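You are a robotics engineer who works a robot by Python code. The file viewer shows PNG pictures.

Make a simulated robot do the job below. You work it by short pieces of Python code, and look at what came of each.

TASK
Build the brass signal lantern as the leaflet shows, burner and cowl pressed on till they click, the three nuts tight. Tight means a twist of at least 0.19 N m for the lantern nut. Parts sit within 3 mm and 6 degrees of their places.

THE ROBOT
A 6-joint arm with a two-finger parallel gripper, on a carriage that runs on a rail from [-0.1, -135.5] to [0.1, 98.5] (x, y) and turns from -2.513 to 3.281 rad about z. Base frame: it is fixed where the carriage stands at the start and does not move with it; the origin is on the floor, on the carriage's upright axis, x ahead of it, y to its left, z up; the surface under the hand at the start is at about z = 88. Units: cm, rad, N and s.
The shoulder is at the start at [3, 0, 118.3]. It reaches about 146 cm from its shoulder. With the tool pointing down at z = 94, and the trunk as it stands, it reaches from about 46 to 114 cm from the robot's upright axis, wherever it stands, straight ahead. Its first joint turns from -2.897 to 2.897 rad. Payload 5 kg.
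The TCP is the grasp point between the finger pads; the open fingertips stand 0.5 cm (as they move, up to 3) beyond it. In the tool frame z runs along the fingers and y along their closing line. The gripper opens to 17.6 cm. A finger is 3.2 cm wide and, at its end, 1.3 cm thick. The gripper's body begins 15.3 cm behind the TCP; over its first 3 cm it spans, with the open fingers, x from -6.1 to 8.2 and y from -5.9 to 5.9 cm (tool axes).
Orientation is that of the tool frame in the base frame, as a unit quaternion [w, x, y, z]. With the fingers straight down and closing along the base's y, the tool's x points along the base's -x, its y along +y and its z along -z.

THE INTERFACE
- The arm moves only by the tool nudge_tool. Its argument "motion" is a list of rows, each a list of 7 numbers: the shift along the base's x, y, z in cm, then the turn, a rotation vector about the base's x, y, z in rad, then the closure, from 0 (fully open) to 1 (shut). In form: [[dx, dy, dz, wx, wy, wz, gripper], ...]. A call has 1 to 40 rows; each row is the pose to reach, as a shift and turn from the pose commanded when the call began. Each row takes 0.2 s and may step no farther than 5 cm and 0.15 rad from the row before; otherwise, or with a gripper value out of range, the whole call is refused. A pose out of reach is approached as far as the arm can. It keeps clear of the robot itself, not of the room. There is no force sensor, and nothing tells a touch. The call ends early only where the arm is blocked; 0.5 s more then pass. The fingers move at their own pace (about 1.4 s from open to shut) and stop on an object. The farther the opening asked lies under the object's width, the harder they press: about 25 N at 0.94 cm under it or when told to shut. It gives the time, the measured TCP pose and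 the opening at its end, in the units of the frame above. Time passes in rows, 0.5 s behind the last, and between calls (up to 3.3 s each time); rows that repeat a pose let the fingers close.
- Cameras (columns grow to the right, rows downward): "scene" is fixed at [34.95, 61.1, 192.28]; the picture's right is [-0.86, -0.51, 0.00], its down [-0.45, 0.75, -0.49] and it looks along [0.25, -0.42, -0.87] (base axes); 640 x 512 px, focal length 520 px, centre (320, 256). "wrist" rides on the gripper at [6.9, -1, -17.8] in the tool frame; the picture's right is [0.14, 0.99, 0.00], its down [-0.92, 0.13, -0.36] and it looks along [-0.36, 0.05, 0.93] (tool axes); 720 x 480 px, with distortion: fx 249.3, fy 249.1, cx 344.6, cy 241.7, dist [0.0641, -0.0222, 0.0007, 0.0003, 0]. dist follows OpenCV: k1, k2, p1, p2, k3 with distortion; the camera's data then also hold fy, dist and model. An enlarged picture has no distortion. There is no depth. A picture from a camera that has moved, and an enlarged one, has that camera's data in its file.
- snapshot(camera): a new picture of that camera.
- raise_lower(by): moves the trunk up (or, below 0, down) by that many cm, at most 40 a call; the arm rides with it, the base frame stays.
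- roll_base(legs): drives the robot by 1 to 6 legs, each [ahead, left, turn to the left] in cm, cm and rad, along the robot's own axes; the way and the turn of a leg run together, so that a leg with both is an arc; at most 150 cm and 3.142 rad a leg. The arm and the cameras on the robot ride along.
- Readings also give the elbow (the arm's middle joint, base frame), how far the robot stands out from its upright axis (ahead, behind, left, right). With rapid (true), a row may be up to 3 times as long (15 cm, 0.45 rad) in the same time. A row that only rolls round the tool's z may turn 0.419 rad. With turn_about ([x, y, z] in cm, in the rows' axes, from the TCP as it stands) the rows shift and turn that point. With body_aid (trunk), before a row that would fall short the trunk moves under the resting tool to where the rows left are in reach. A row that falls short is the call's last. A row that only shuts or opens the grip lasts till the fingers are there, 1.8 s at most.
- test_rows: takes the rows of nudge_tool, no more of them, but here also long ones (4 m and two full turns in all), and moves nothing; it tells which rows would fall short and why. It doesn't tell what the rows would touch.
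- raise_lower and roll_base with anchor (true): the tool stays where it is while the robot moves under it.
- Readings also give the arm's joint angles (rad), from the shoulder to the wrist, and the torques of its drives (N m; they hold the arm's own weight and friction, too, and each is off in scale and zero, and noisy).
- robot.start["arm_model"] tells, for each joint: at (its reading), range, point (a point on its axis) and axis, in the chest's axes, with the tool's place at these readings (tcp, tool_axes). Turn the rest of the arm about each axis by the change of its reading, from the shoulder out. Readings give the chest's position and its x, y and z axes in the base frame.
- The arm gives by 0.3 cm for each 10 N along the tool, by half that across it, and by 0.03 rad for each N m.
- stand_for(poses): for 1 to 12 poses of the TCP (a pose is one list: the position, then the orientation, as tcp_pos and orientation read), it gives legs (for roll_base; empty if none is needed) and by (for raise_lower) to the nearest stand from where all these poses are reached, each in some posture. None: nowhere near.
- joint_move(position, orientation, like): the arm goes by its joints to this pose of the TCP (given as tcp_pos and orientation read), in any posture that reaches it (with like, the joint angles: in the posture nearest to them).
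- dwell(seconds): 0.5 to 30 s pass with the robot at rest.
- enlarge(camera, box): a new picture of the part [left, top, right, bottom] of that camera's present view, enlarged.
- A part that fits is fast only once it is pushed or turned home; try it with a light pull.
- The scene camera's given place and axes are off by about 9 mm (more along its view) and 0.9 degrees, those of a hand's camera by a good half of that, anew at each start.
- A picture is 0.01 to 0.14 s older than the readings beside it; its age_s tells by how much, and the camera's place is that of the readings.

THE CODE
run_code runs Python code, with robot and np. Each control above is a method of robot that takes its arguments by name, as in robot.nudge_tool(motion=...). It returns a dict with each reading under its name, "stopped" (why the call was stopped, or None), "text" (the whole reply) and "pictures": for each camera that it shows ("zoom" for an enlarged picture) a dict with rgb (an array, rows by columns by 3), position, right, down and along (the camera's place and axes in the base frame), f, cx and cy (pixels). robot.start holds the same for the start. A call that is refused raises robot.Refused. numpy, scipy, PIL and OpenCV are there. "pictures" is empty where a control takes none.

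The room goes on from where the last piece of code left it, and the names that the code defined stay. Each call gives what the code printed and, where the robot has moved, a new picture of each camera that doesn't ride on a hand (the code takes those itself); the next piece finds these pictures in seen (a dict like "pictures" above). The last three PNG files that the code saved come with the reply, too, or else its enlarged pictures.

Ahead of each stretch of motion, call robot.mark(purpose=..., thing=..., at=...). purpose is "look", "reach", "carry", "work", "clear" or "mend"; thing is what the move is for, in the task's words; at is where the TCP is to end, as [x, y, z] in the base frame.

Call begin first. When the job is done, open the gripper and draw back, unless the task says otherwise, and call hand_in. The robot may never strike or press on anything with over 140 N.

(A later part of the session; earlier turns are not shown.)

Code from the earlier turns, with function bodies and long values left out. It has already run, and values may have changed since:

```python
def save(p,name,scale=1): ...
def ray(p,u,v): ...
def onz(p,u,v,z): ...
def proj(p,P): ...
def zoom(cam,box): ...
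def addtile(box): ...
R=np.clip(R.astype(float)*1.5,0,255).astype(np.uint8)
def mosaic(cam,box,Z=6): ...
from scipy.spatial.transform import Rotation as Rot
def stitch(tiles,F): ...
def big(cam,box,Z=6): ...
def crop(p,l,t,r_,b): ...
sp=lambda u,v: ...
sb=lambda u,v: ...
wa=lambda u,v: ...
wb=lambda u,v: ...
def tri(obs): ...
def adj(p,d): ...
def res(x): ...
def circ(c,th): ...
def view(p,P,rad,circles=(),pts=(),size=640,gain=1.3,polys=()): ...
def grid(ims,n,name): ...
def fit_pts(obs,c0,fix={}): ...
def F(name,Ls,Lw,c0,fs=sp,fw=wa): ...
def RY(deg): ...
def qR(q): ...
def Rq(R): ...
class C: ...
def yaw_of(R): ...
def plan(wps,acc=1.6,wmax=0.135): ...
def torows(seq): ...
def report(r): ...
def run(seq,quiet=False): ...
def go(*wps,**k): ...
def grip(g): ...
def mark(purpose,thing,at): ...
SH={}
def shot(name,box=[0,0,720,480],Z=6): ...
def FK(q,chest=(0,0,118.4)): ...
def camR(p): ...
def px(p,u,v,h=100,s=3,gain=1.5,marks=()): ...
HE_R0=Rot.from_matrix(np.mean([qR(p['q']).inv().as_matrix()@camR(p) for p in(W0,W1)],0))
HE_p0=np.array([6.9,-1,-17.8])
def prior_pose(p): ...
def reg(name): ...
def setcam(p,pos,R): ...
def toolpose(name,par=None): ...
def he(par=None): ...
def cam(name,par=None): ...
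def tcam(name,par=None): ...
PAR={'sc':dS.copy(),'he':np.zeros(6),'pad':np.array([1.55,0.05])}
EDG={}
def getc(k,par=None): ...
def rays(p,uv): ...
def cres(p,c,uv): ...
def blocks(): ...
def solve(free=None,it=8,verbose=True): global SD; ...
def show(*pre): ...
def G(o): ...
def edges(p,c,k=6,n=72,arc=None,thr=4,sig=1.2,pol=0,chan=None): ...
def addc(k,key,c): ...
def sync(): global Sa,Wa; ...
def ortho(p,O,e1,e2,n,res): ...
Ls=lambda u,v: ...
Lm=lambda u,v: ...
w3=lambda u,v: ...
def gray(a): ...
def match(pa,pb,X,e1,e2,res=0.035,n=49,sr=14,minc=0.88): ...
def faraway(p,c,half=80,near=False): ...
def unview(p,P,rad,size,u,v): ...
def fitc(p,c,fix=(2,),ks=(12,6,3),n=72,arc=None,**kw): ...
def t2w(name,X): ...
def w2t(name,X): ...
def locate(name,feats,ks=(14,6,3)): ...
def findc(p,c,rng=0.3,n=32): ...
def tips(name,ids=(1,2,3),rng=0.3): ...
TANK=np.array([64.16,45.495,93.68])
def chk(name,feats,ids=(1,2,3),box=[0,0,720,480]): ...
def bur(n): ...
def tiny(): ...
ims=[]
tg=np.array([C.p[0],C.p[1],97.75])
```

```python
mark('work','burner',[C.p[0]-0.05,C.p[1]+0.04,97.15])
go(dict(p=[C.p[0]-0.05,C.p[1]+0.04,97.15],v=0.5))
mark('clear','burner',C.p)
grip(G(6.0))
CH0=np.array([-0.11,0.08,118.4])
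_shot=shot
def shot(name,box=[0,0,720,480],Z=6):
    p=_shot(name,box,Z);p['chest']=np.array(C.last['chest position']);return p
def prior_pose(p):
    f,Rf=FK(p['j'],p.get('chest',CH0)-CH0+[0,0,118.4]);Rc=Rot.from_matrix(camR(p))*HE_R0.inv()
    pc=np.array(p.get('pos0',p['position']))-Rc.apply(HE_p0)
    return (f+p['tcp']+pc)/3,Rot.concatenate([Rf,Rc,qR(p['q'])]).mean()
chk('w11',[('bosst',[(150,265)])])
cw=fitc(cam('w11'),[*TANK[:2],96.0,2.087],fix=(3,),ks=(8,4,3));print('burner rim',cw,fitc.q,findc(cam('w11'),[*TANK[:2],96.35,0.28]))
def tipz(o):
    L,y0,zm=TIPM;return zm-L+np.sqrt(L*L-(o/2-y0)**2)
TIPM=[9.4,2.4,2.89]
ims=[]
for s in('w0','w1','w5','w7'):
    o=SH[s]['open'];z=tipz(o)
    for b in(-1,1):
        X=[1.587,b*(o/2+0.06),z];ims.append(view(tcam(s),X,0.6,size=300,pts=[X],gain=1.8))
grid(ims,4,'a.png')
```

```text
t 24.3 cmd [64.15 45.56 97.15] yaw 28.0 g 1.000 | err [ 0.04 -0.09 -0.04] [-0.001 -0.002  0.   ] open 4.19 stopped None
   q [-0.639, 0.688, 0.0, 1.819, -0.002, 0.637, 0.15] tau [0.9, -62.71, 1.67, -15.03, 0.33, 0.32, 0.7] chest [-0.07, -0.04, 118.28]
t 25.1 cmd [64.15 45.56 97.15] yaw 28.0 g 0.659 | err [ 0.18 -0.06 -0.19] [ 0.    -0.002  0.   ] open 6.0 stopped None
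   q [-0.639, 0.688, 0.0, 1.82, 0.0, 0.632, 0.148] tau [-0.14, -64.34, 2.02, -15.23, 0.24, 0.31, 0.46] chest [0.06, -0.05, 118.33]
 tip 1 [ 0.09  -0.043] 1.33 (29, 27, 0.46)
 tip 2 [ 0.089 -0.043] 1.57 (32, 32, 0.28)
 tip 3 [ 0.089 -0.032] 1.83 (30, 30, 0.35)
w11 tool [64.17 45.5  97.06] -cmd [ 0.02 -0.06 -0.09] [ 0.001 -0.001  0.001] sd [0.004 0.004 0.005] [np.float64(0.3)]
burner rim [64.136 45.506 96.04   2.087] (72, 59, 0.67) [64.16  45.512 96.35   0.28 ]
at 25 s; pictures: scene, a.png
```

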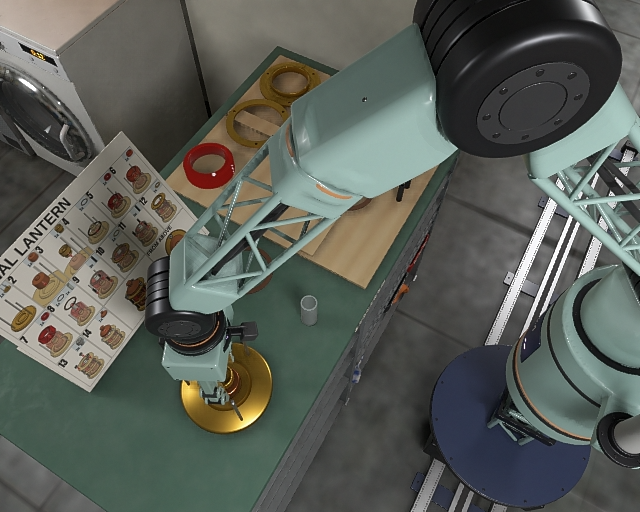

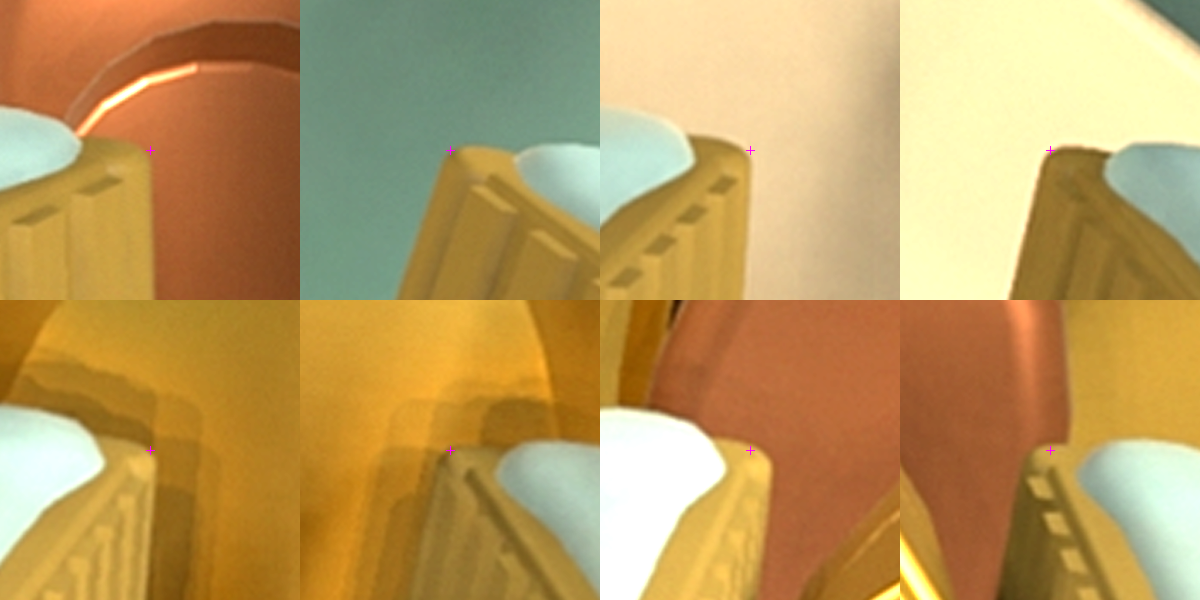

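```python
BURN=np.array([64.15,45.51,96.04])
gB=getc('gBo');print(gB,getc('gBi'))
tg=np.array([gB[0],gB[1]+0.08,90.22])
mark('reach','gasket',tg)
go(dict(p=[C.p[0],C.p[1],110.5],r=3.5),dict(p=[tg[0],tg[1],106],r=6,g=G(13.4)),dict(p=[tg[0],tg[1],92],v=3.5,r=0),dict(p=tg,v=1))
shot('w12');reg('w12')
p=cam('w12');locate('w12',[('gBo',faraway(p,gB,45)),('gBi',faraway(p,gB,60,True)),('gBi',None)],ks=(14,6,3))
print(w2t('w12',getc('gBi')[:3]))
o=SH['w12']['open']
grid([view(cam('w12'),gB[:3],9,[gB,getc('gBi')],size=800)]+[np.vstack([np.hstack([view(tcam('w12'),X,0.8,size=400,pts=[X],gain=1.8) for X in[[a*1.587,b*(o/2+0.06),tipz(o)] for b in(-1,1)]]) for a in(1,-1)])],2,'a.png')
```

```text
[75.797 21.574 88.356  6.059] [75.797 21.574 88.376  5.04 ]
t 29.2 cmd [75.8  21.65 90.22] yaw 28.0 g 0.239 | err [ 0.1  -0.08  0.06] [-0.002 -0.    -0.004] open 13.41 stopped None
   q [-0.288, 0.768, 0.0, 1.843, -0.003, 0.531, -0.194] tau [1.2, -65.08, 1.53, -14.49, 0.16, 0.46, 0.57] chest [0.04, -0.06, 118.33]
w12 tool [75.84 21.59 90.32] -cmd [ 0.04 -0.06  0.1 ] [-0.002  0.001 -0.004] sd [0.006 0.006 0.012] [np.float64(0.4), np.float64(0.2), np.float64(0.2)]
[0.045 0.005 1.946]
at 29 s; pictures: scene, a.png
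```

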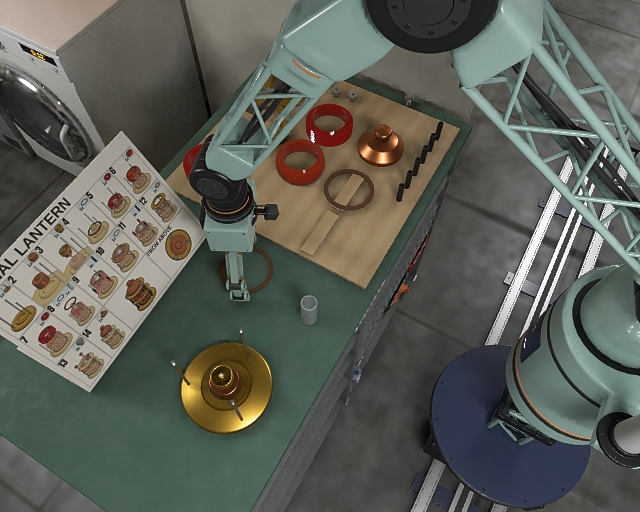

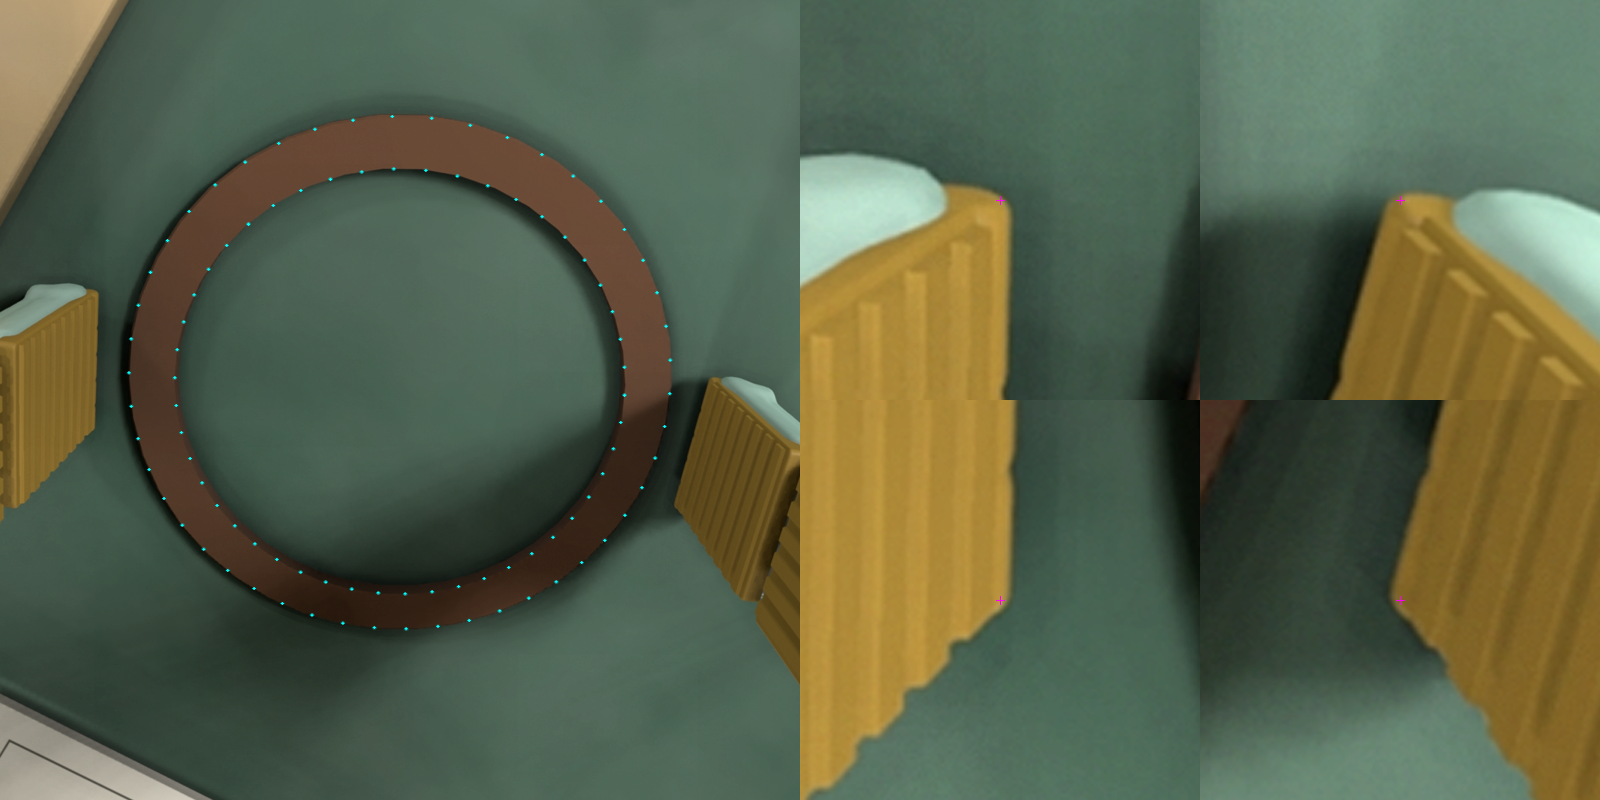

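```python
mark('reach','gasket',C.p-[0,0,0.08])
run([(C.p-[0,0,0.08],C.R,G(12.6)),(C.p-[0,0,0.08],C.R,G(11.1))]);
shot('w13');reg('w13')
ci=fitc(tcam('w13'),[0,0,1.9,5.04],fix=(3,));print(ci,fitc.q)
grid([view(tcam('w13'),ci[:3],9,[ci],size=800)],1,'a.png')
```

```text
t 30.1 cmd [75.8  21.65 90.14] yaw 28.0 g 0.369 | err [0.05 0.04 0.21] [-0.002 -0.    -0.004] open 12.22 stopped None
   q [-0.288, 0.768, 0.0, 1.843, -0.003, 0.531, -0.195] tau [0.76, -63.57, -0.23, -13.53, 0.08, 0.52, 0.57] chest [0.05, -0.05, 118.33]
[ 0.042 -0.004  1.905  5.04 ] (72, 72, 0.27)
at 30 s; pictures: scene, a.png
```

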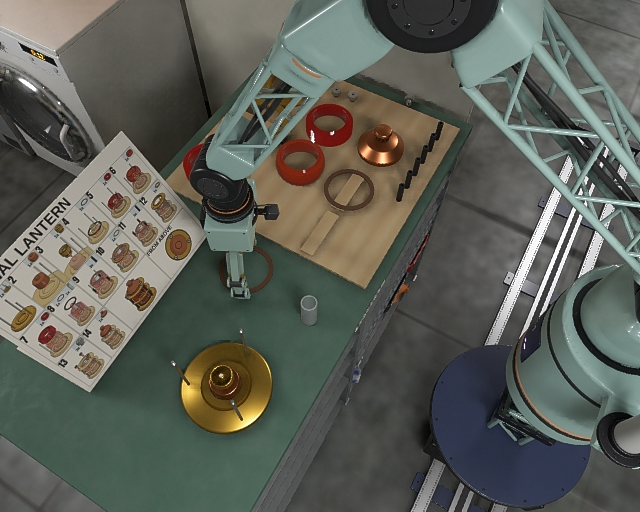

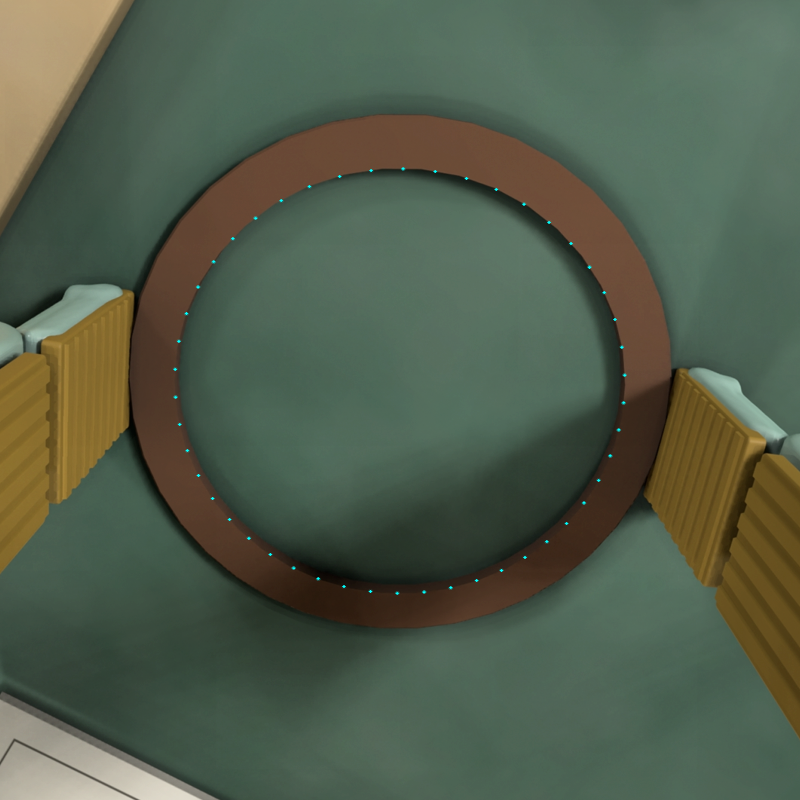

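```python
B=PAR['C:base'].copy()
tg=np.array([B[0]+0.03,B[1]+0.08,93.5])
mark('carry','gasket',tg)
go(dict(p=[C.p[0],C.p[1],91.5],v=1.5,r=0),dict(p=[C.p[0],C.p[1],109],r=8),dict(p=[tg[0],tg[1],109],r=3),dict(p=tg,v=3))
chk('w14',[('bosst',[(150,265)]),('sock',[(160,255)])])
ci=fitc(tcam('w14'),ci,fix=(3,));print(ci,fitc.q,t2w('w14',ci[:3]),B)
grid([view(tcam('w14'),ci[:3],9,[ci],size=800)],1,'a.png')
```

```text
t 34.1 cmd [64.19 45.53 93.5 ] yaw 28.0 g 0.369 | err [ 0.06 -0.17 -0.22] [-0.002 -0.    -0.004] open 12.22 stopped None
   q [-0.639, 0.735, 0.0, 1.833, -0.002, 0.576, 0.155] tau [0.49, -65.73, 1.29, -15.93, 0.24, 0.53, 0.55] chest [0.07, -0.04, 118.33]
 tip 1 [-0.027  0.068] 1.3 (31, 25, 0.95)
 tip 3 [ 0.041 -0.065] 1.33 (32, 23, 1.0)
w14 tool [64.2  45.36 93.25] -cmd [ 0.02 -0.17 -0.25] [-0.001  0.001 -0.004] sd [0.004 0.004 0.003] [np.float64(0.6), np.float64(0.6)]
[ 0.039 -0.005  1.904  5.04 ] (71, 66, 0.31) [64.171 45.338 91.351] [64.159 45.451]
at 34 s; pictures: scene, a.png
```

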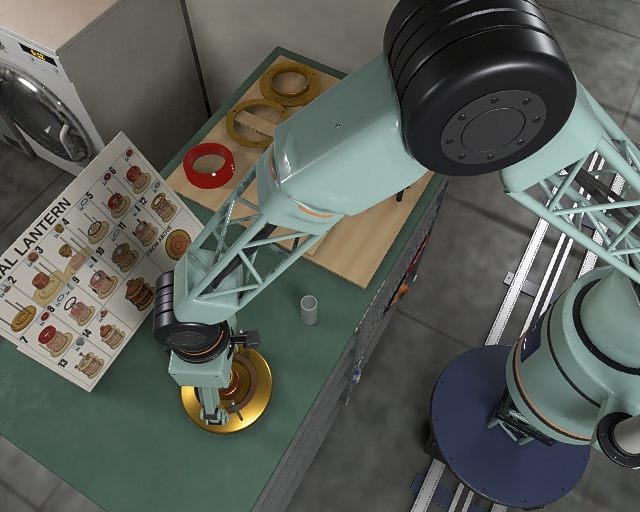

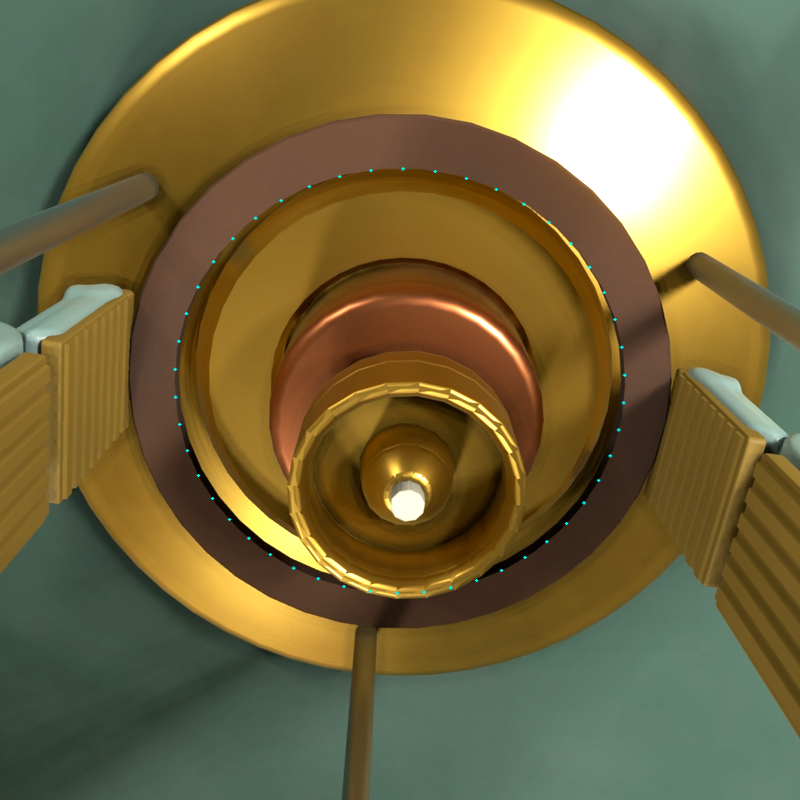

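```python
tg=C.p+[-0.01,0.11,-1.47]
mark('carry','gasket',tg)
go(dict(p=tg,v=0.6))
mark('clear','gasket',tg)
grip(G(13.2))
chk('w15',[('bosst',[(150,265)]),('sock',[(160,255)])])
c=fitc(cam('w15'),[*B,89.87,5.04],fix=(3,));print(c,fitc.q)
sync()
F('orange top in',[(733,700),(947,700),(842,609),(842,778)],[(1099,1240),(1360,1240),(1225,1137),(1230,1345)],[80,-14,94,4])
F('redA top in',[(917,470),(1117,470),(1017,396),(1017,548)],[(680,1160),(932,1200),(790,1076),(830,1296)],[79,-27,94,4])
F('redB top in',[(177,720),(392,710),(290,630),(280,800)],[(1376,1665),(1585,1675),(1480,1595),(1475,1757)],[100,4,94,4])
def gam(im,g=0.6): return (255*(im/255.)**g).astype(np.uint8)
grid([view(cam('w15'),c[:3],9,[c],size=640)]+[gam(view(cam('w1'),[79.9,-23.6,91],7.5,gain=1.5)),gam(view(cam('w2'),[79.8,-8.9,91],7.5,gain=1.5))]+[gam(view(cam('S0'),X,7,gain=1.5)) for X in([98.7,3,91],[79.9,-23.6,91],[79.8,-8.9,91])],3,'a.png')
```

```text
t 35.1 cmd [64.18 45.64 92.03] yaw 28.0 g 0.369 | err [-0.1  -0.21 -0.19] [-0.002 -0.    -0.004] open 12.22 stopped None
   q [-0.641, 0.75, 0.0, 1.834, -0.003, 0.559, 0.159] tau [1.5, -64.83, 1.38, -15.51, 0.17, 0.39, 0.48] chest [0.05, -0.05, 118.33]
t 35.7 cmd [64.18 45.64 92.03] yaw 28.0 g 0.250 | err [-0.09 -0.23 -0.23] [-0.002 -0.    -0.004] open 13.15 stopped None
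   q [-0.641, 0.75, 0.0, 1.834, -0.003, 0.559, 0.157] tau [0.65, -65.24, 1.3, -14.75, 0.19, 0.34, 0.56] chest [0.06, -0.05, 118.33]
 tip 1 [ 0.082 -0.093] 1.52 (31, 30, 0.32)
 tip 3 [ 0.056 -0.047] 1.21 (31, 31, 0.53)
w15 tool [64.13 45.54 91.89] -cmd [-0.05 -0.1  -0.14] [-0.002  0.001 -0.004] sd [0.004 0.004 0.002] [np.float64(0.4), np.float64(0.7)]
[64.095 45.501 89.999  5.04 ] (62, 58, 0.34)
orange top in [79.76 -8.86 93.69  4.35] 0.3
redA top in [ 79.97 -23.58  93.03   4.32] 0.07
redB top in [98.71  3.07 93.16  4.3 ] 0.21
at 36 s; pictures: scene, a.png
```

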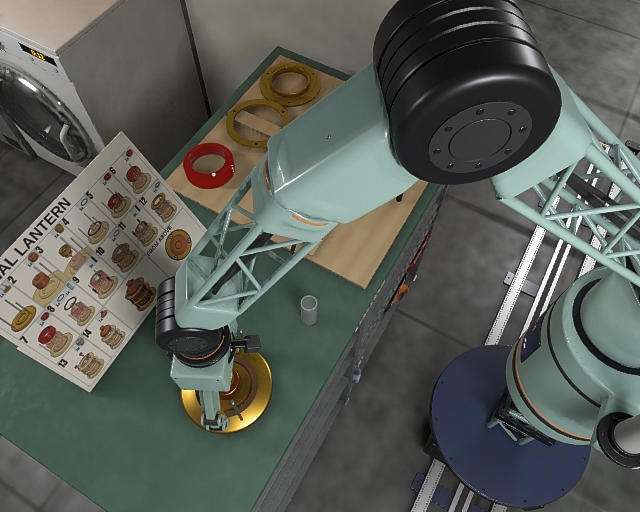

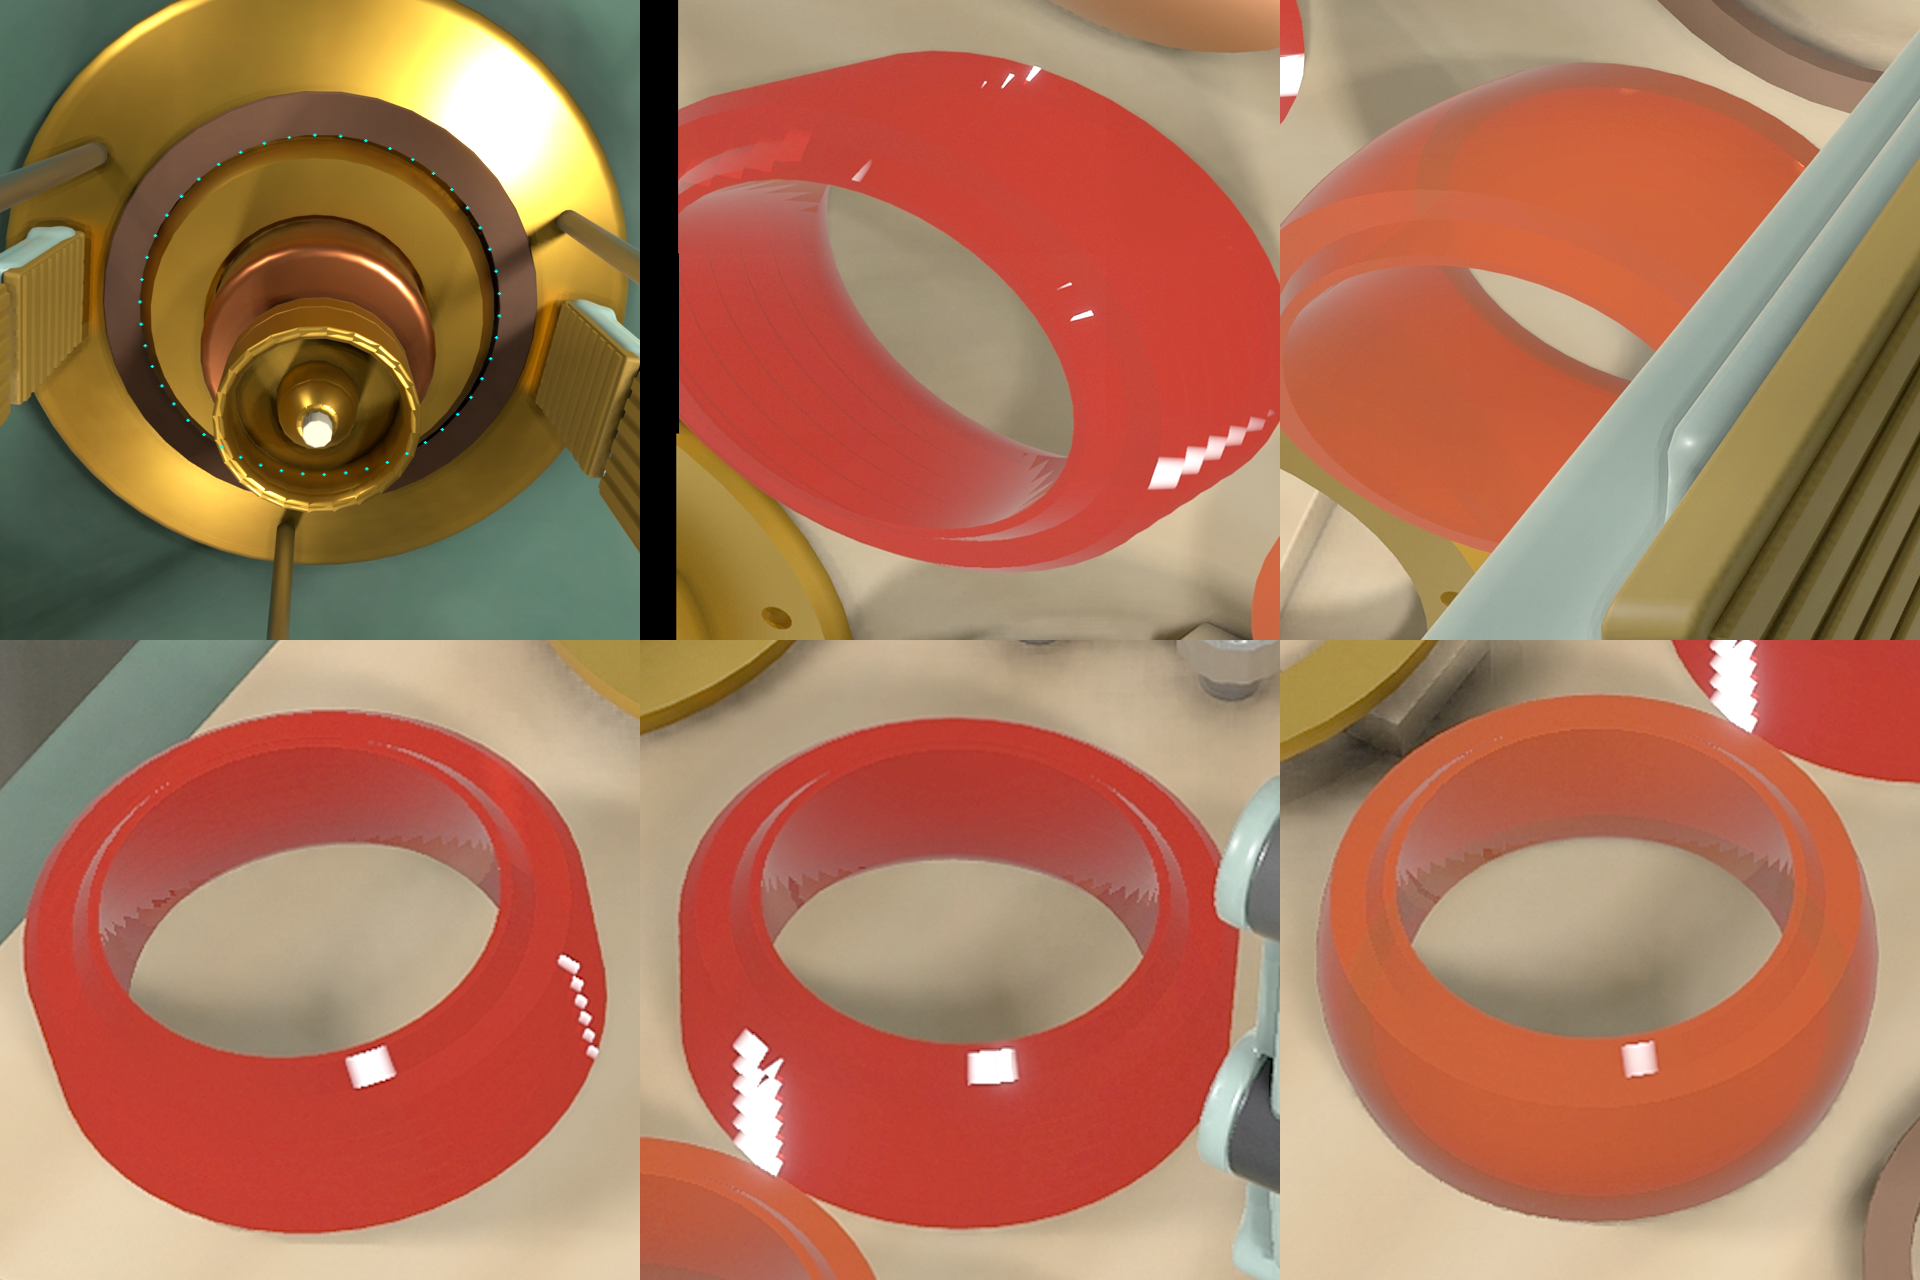

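```python
ZB=PAR['P:bC'][2];print('board',ZB,PAR['P:bA'][2])
RG=[1,-.6,-.4]
ring0=dict(rB=[98.71,3.07,93.1],rA=[79.97,-23.58,93.1],og=[79.8,-8.9,93.6])
views=dict(rB=['S0','w0'],rA=['S0','w0','w1'],og=['S0','w0','w2'])
for k,c in ring0.items():
    addc(k+'ti',k,[*c,4.3]);addc(k+'bo',k,[c[0],c[1],ZB,6.05 if k!='og' else 5.7])
    for kk in(16,8,4):
        for s in views[k]:
            p=cam(s)
            EDG[s,k+'ti']=(edges(p,getc(k+'ti'),kk,72,faraway(p,c,50 if s!='w2' else 20,True),thr=25),2.0)
            if k!='og':EDG[s,k+'bo']=(edges(p,getc(k+'bo'),kk,72,faraway(p,c,60,True),thr=25),2.0)
        solve(lambda q:q in('C:'+k,'Z:'+k+'ti','Z:'+k+'bo'),verbose=False)
    print(k,getc(k+'ti'),getc(k+'bo'))
ims=[]
for k in ring0:
    c=getc(k+'ti')
    cs=[c,getc(k+'bo'),[c[0],c[1],c[2]-0.8,6.05 if k!='og' else 5.7]]
    ims+=[gam(view(cam(s),c[:3]-[0,0,2],7.5,cs,gain=1.5,size=600)) for s in('S0','w0')]
grid([ims[i] for i in(0,2,4,1,3,5)],3,'a.png')
```

```text
board 88.7424402657428 88.74333152157487
rB [98.783  3.026 93.016  4.312] [98.783  3.026 89.206  6.092]
rA [ 79.957 -23.552  93.028   4.297] [ 79.957 -23.552  89.22    6.085]
og [79.97  -9.049 93.351  4.282] [79.97  -9.049 88.742  5.7  ]
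at 36 s; pictures: a.png
```

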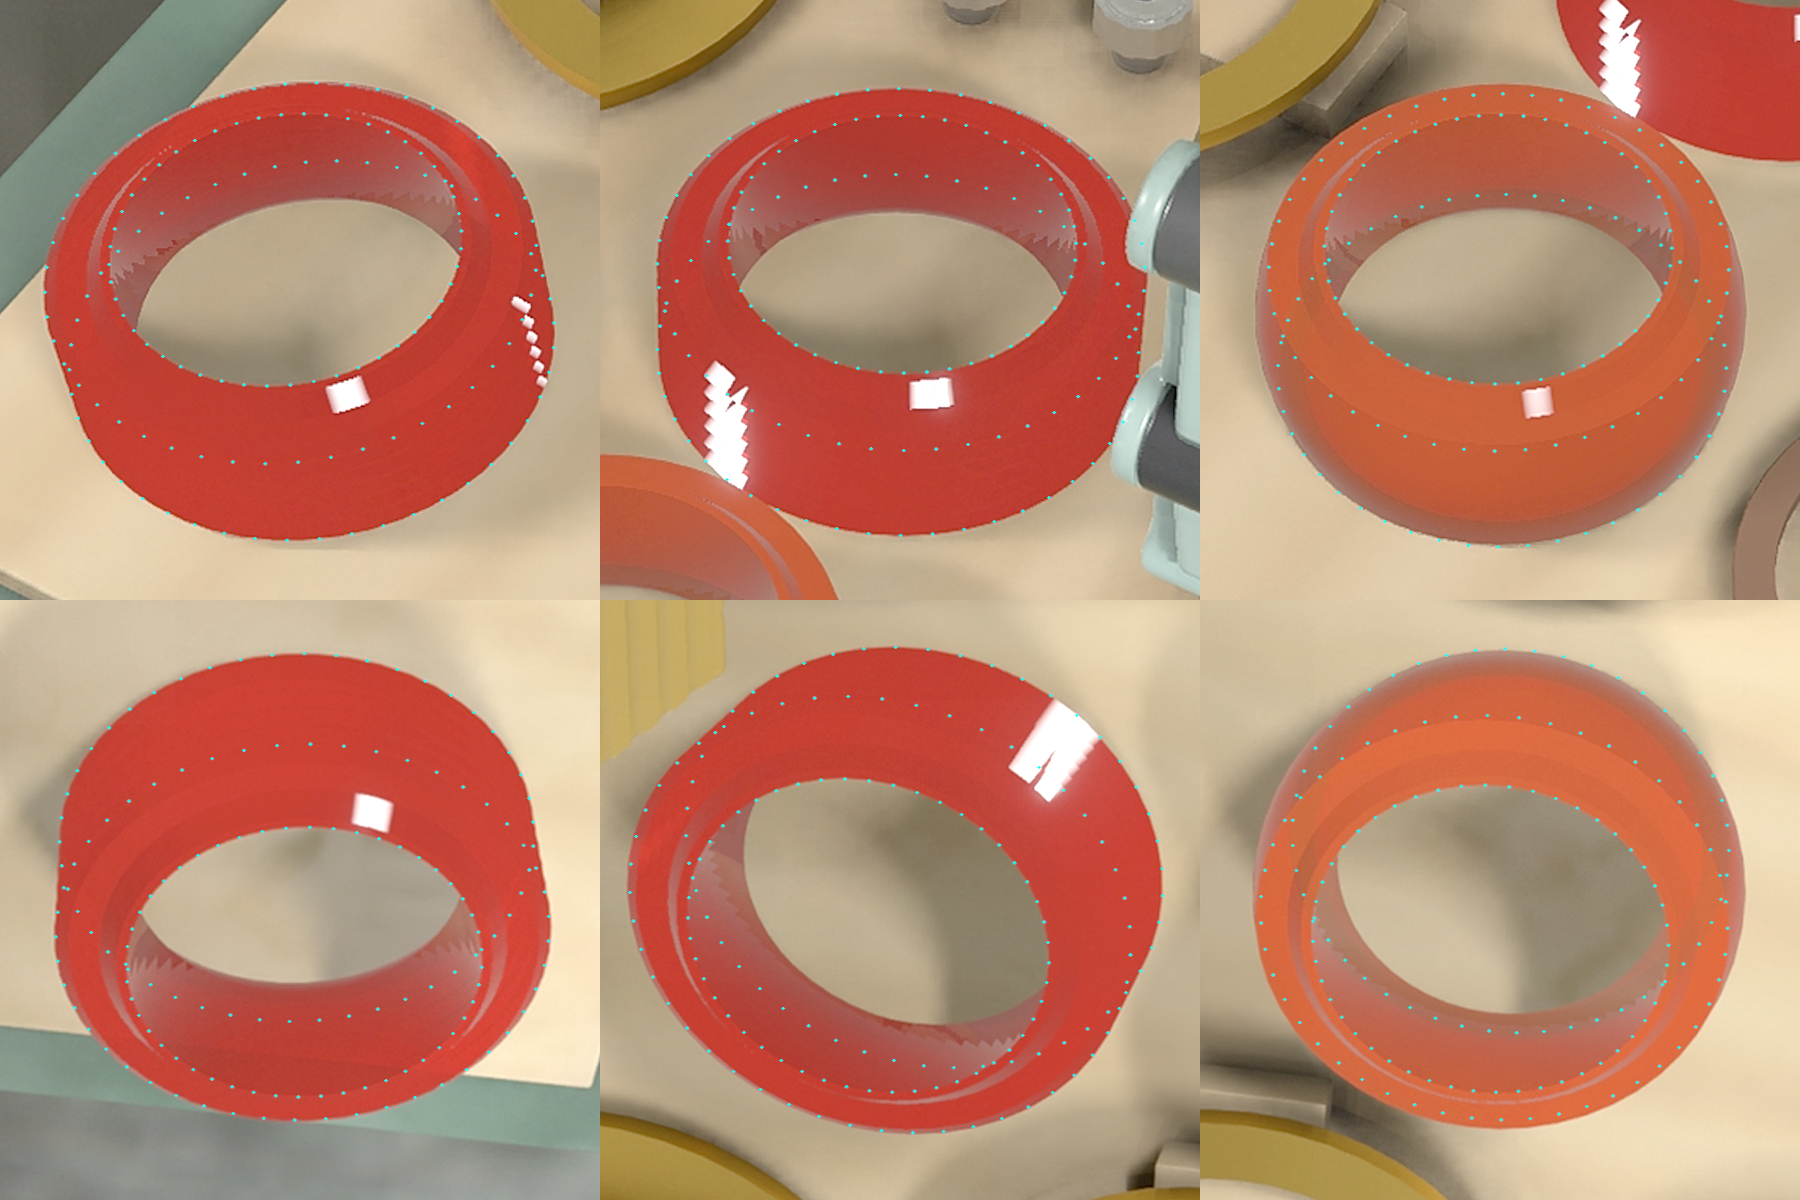

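```python
TIPM=[9.4,2.45,2.97]
c=getc('rBti');tg=np.array([c[0],c[1]+0.08,91.95])
seq=plan([dict(p=[C.p[0],C.p[1],110],r=3),dict(p=[84,14,108],r=10,g=G(14)),dict(p=[tg[0],tg[1],103],r=5),dict(p=tg,v=3)])
print(len(seq),robot.test_rows(motion=torows(seq))['text'])
mark('reach','red lens',tg)
run(seq)
shot('w16');reg('w16')
p=cam('w16');locate('w16',[('rBti',faraway(p,c,60,True)),('rBti',None)],ks=(14,6,3))
print(w2t('w16',getc('rBti')[:3]))
S2=big('scene',[150,30,490,450],6);SH['S2']=S2
cg=fitc(cam('S2'),[*B,89.95,5.04],fix=(2,3),ks=(6,3));print(cg,fitc.q)
cg=fitc(cam('S2'),[*B,89.95,6.06],fix=(2,3),ks=(6,3));print(cg,fitc.q)
save(gam(W16:=SH['w16']['rgb'],0.8),'a.png',0.33)
grid([view(cam('S2'),[*B,90],7.5,[cg,cg-[0,0,0.38,0]],size=800)],1,'b.png')
```

```text
23 every row is in reach
t 40.8 cmd [98.78  3.11 91.95] yaw 28.0 g 0.205 | err [-0.08 -0.31 -0.1 ] [-0.001  0.004  0.002] open 13.99 stopped None
   q [-0.03, 0.976, 0.0, 1.272, -0.002, 0.897, -0.461] tau [0.23, -80.11, 1.09, -19.21, 0.38, 0.46, 0.53] chest [0.07, -0.06, 118.33]
w16 tool [98.74  2.86 91.54] -cmd [-0.04 -0.24 -0.41] [-0.002  0.004  0.003] sd [0.009 0.007 0.016] [np.float64(1.2), np.float64(1.2)]
[-0.104  0.126 -1.476]
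[64.095 45.5   89.95   5.04 ] (71, 71, 0.23)
[64.099 45.528 89.95   6.06 ] (72, 60, 0.38)
at 41 s; pictures: scene, a.png, b.png
```

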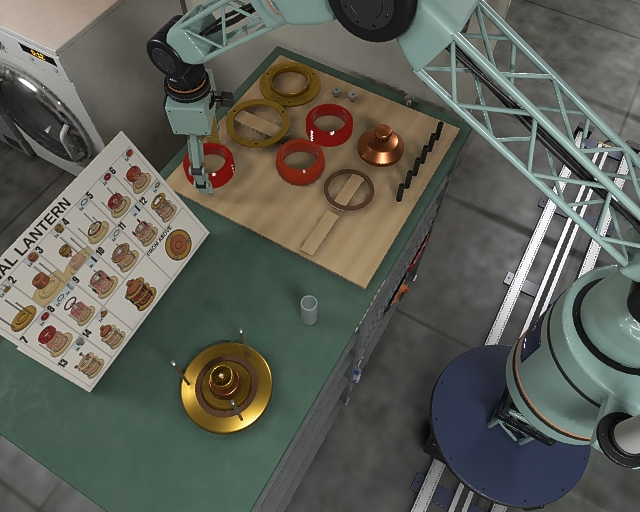

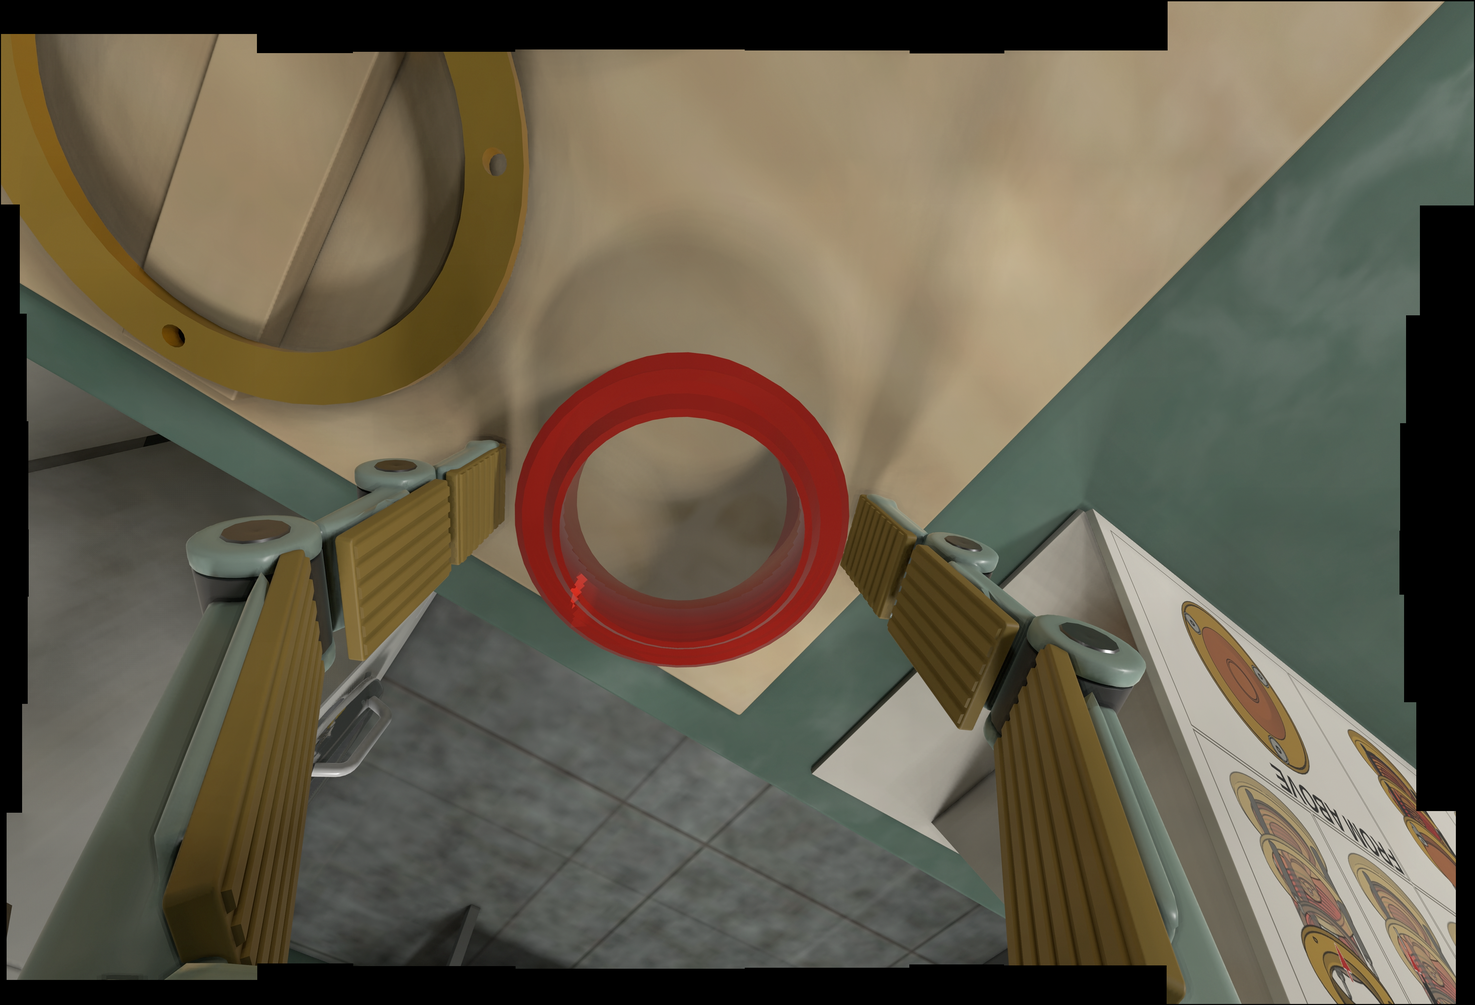

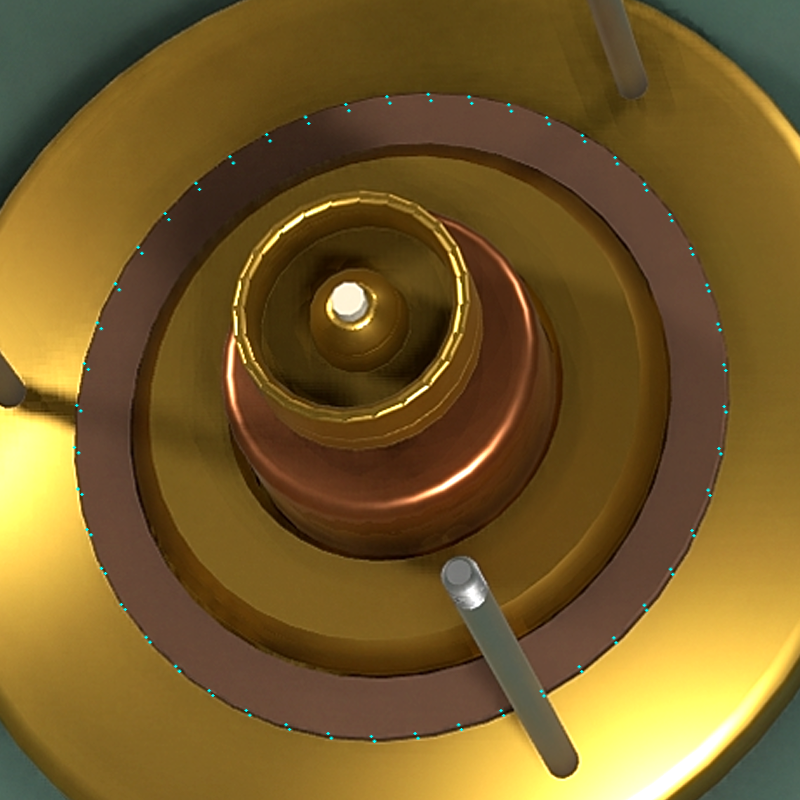

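```python
for i in(1,2,3):addc('gh%d'%i,'gh%d'%i,[*PAR['P:g%d'%i],0.4])
gc=np.mean([PAR['P:g%d'%i] for i in(1,2,3)],0);addc('guo','gu',[*gc,8.3]);addc('gui','gu',[*gc,6.49])
PAR['T:w16'][:]=0
for k in[k for k in EDG if k[0]=='w16']:del EDG[k]
for kk in(12,6,3):
    for s,hs in(('S0',(1,2,3)),('w0',(1,2,3)),('w1',(1,2)),('w16',(1,3))):
        p=cam(s)
        for i in hs:
            c=findc(p,getc('gh%d'%i),0.35 if kk==12 else 0.1)
            if c is not None:EDG[s,'gh%d'%i]=(edges(p,c,3,20),2.0)
        if s!='w1':
            EDG[s,'guo']=(edges(p,getc('guo'),kk,60,faraway(p,gc,70),thr=10),2.5);EDG[s,'gui']=(edges(p,getc('gui'),kk,60,faraway(p,gc,70,True),thr=10),2.5)
    p=cam('w16');EDG['w16','rBti']=(edges(p,getc('rBti'),kk*1.5,72,faraway(p,getc('rBti'),50,True),thr=25),2.0)
    solve()
show('he','T:w16','C:g','Z:g','C:r','Z:r','P:bC','C:base')
print(toolpose('w16')[0]-C.p)
c=getc('rBti')
grid([gam(view(cam('w16'),c[:3],7,[c,getc('rBbo')],size=900,gain=1.6))],1,'a.png')
```

```text
cost 302.2 n 377
cost 287.1 n 377
cost 286.8 n 377
he [-0.042  0.041  0.806 -0.003  0.008 -0.005] [0.039 0.019 0.119 0.001 0.001 0.001]
P:bC [50.516 12.404 88.732] [0.051 0.049 0.141]
C:gB [75.803 21.54 ] [0.04  0.031]
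Z:gBo [88.34   6.062] [0.126 0.016]
Z:gBi [88.361  5.04 ] [0.124 0.007]
C:gA [65.945 -8.563] [0.049 0.037]
Z:gAo [90.068  6.07 ] [0.13 0.02]
Z:gAi [90.064  5.022] [0.13  0.012]
C:base [64.166 45.427] [0.036 0.031]
C:rt1 [63.901 38.061] [0.]
Z:rt1 [103.391   0.185] [0.]
C:rt2 [70.677 48.941] [0.]
Z:rt2 [103.397   0.185] [0.]
C:rt3 [57.884 49.327] [0.]
Z:rt3 [103.395   0.185] [0.]
C:rB [98.796  2.979] [0.055 0.04 ]
Z:rBti [92.97   4.303] [0.129 0.02 ]
Z:rBbo [89.172  6.094] [0.154 0.057]
C:rA [ 79.941 -23.591] [0.064 0.052]
Z:rAti [93.011  4.298] [0.132 0.038]
Z:rAbo [89.204  6.087] [0.134 0.029]
T:w16 [ 0.002  0.053  0.049 -0.    -0.     0.   ] [0.038 0.035 0.039 0.001 0.001 0.001]
C:gh1 [103.827 -15.112] [0.065 0.051]
Z:gh1 [90.729  0.371] [0.133 0.005]
C:gh2 [ 92.732 -21.51 ] [0.071 0.053]
Z:gh2 [90.722  0.363] [0.134 0.009]
C:gh3 [92.767 -8.707] [0.054 0.043]
Z:gh3 [90.681  0.374] [0.13  0.004]
C:gu [ 96.448 -15.115] [0.06  0.049]
Z:guo [90.706  8.285] [0.15  0.063]
Z:gui [90.694  6.486] [0.135 0.02 ]
[-0.085 -0.269 -0.116]
at 41 s; pictures: a.png
```

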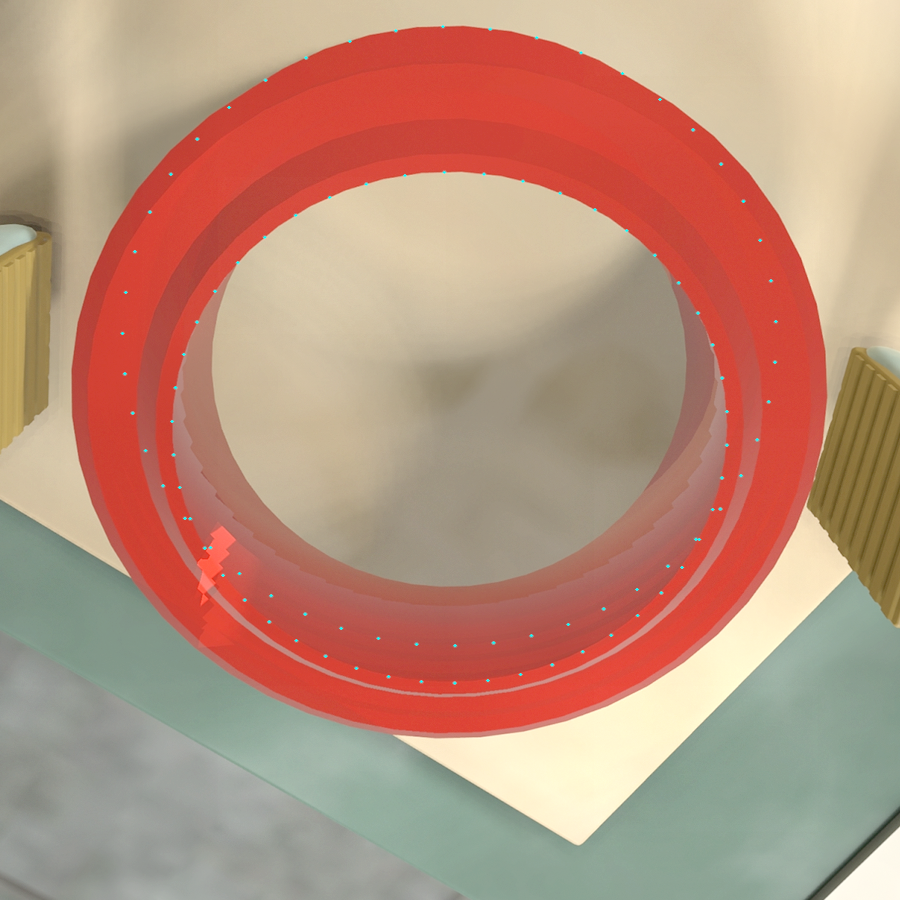

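```python
p=cam('w16');c=getc('rBti')
bi=fitc(p,[c[0],c[1],ZB,5.03],fix=(0,1,2),arc=faraway(p,c,80),thr=20);print('bottom inner',bi,fitc.q)
RBI=bi[3];RH=c[2]-ZB;RTI=c[3];print(RH,RTI)
def ringhand(n,z0,H,rti=RTI,rbi=RBI):
    p=tcam(n)
    a=fitc(p,[0,0,z0,rti],fix=(2,3),arc=[(-55,55)],ks=(16,6,3),thr=15);qa=fitc.q
    b=fitc(p,[a[0],a[1],z0+H,rbi],fix=(2,3),arc=[(100,260)],ks=(10,6,3),thr=15)
    print(' ring top',a,qa,'bottom',b,fitc.q);return a,b
grip(G(11.0))
shot('w17');reg('w17');z0=toolpose('w16')[0][2]-c[2]
a,b=ringhand('w17',z0,RH)
def offs(x,y,R=None): return (R or C.R).apply([x,y,0])
B=PAR['C:base'].copy()
tg=np.array([B[0],B[1]+0.1,90.5+0.8+z0+RH])-offs(b[0],b[1])
mark('carry','red lens',tg)
go(dict(p=[C.p[0],C.p[1],103],r=5),dict(p=[84,14,110],r=10),dict(p=[tg[0],tg[1],110.5],r=3),dict(p=tg,v=3))
shot('w18');reg('w18');tips('w18')
grid([view(cam('w18'),[*B,92],10,[getc('sock'),getc('bosst')],size=800)],1,'a.png')
```

```text
code12:43: RuntimeWarning: invalid value encountered in divide
  th=np.arctan2(X[:,1]-c[1],X[:,0]-c[0]);a=proj(p,circ(c,th));t=proj(p,circ(c,th+1e-3))-a;t/=np.linalg.norm(t,axis=1)[:,None]
bottom inner [98.796  2.979 88.742  4.932] (14, 10, 0.8)
4.227445369506583 4.303125017978567
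t 41.5 cmd [98.78  3.11 91.95] yaw 28.0 g 0.375 | err [-0.17 -0.37 -0.15] [-0.     0.002  0.002] open 12.08 stopped None
   q [-0.03, 0.974, 0.0, 1.272, -0.002, 0.897, -0.461] tau [1.12, -78.58, 1.36, -18.62, 0.26, 0.41, 0.54] chest [0.06, -0.05, 118.33]
 ring top [-0.166 -0.015 -1.136  4.303] (21, 21, 0.58) bottom [-0.16  -0.053  3.092  4.932] (14, 10, 0.68)
t 46.6 cmd [64.   45.5  94.39] yaw 28.0 g 0.375 | err [-0.16 -0.09 -0.06] [-0.     0.002  0.002] open 12.08 stopped None
   q [-0.641, 0.717, 0.0, 1.833, 0.002, 0.592, 0.147] tau [0.59, -65.55, 1.05, -15.53, 0.16, 0.51, 0.48] chest [0.05, -0.06, 118.33]
 tip 1 [0.018 0.008] 1.42 (32, 30, 0.1)
 tip 2 [0.11  0.129] 1.74 (32, 32, 0.09)
 tip 3 [-0.037  0.122] 1.44 (32, 31, 0.28)
at 47 s; pictures: scene, a.png
```

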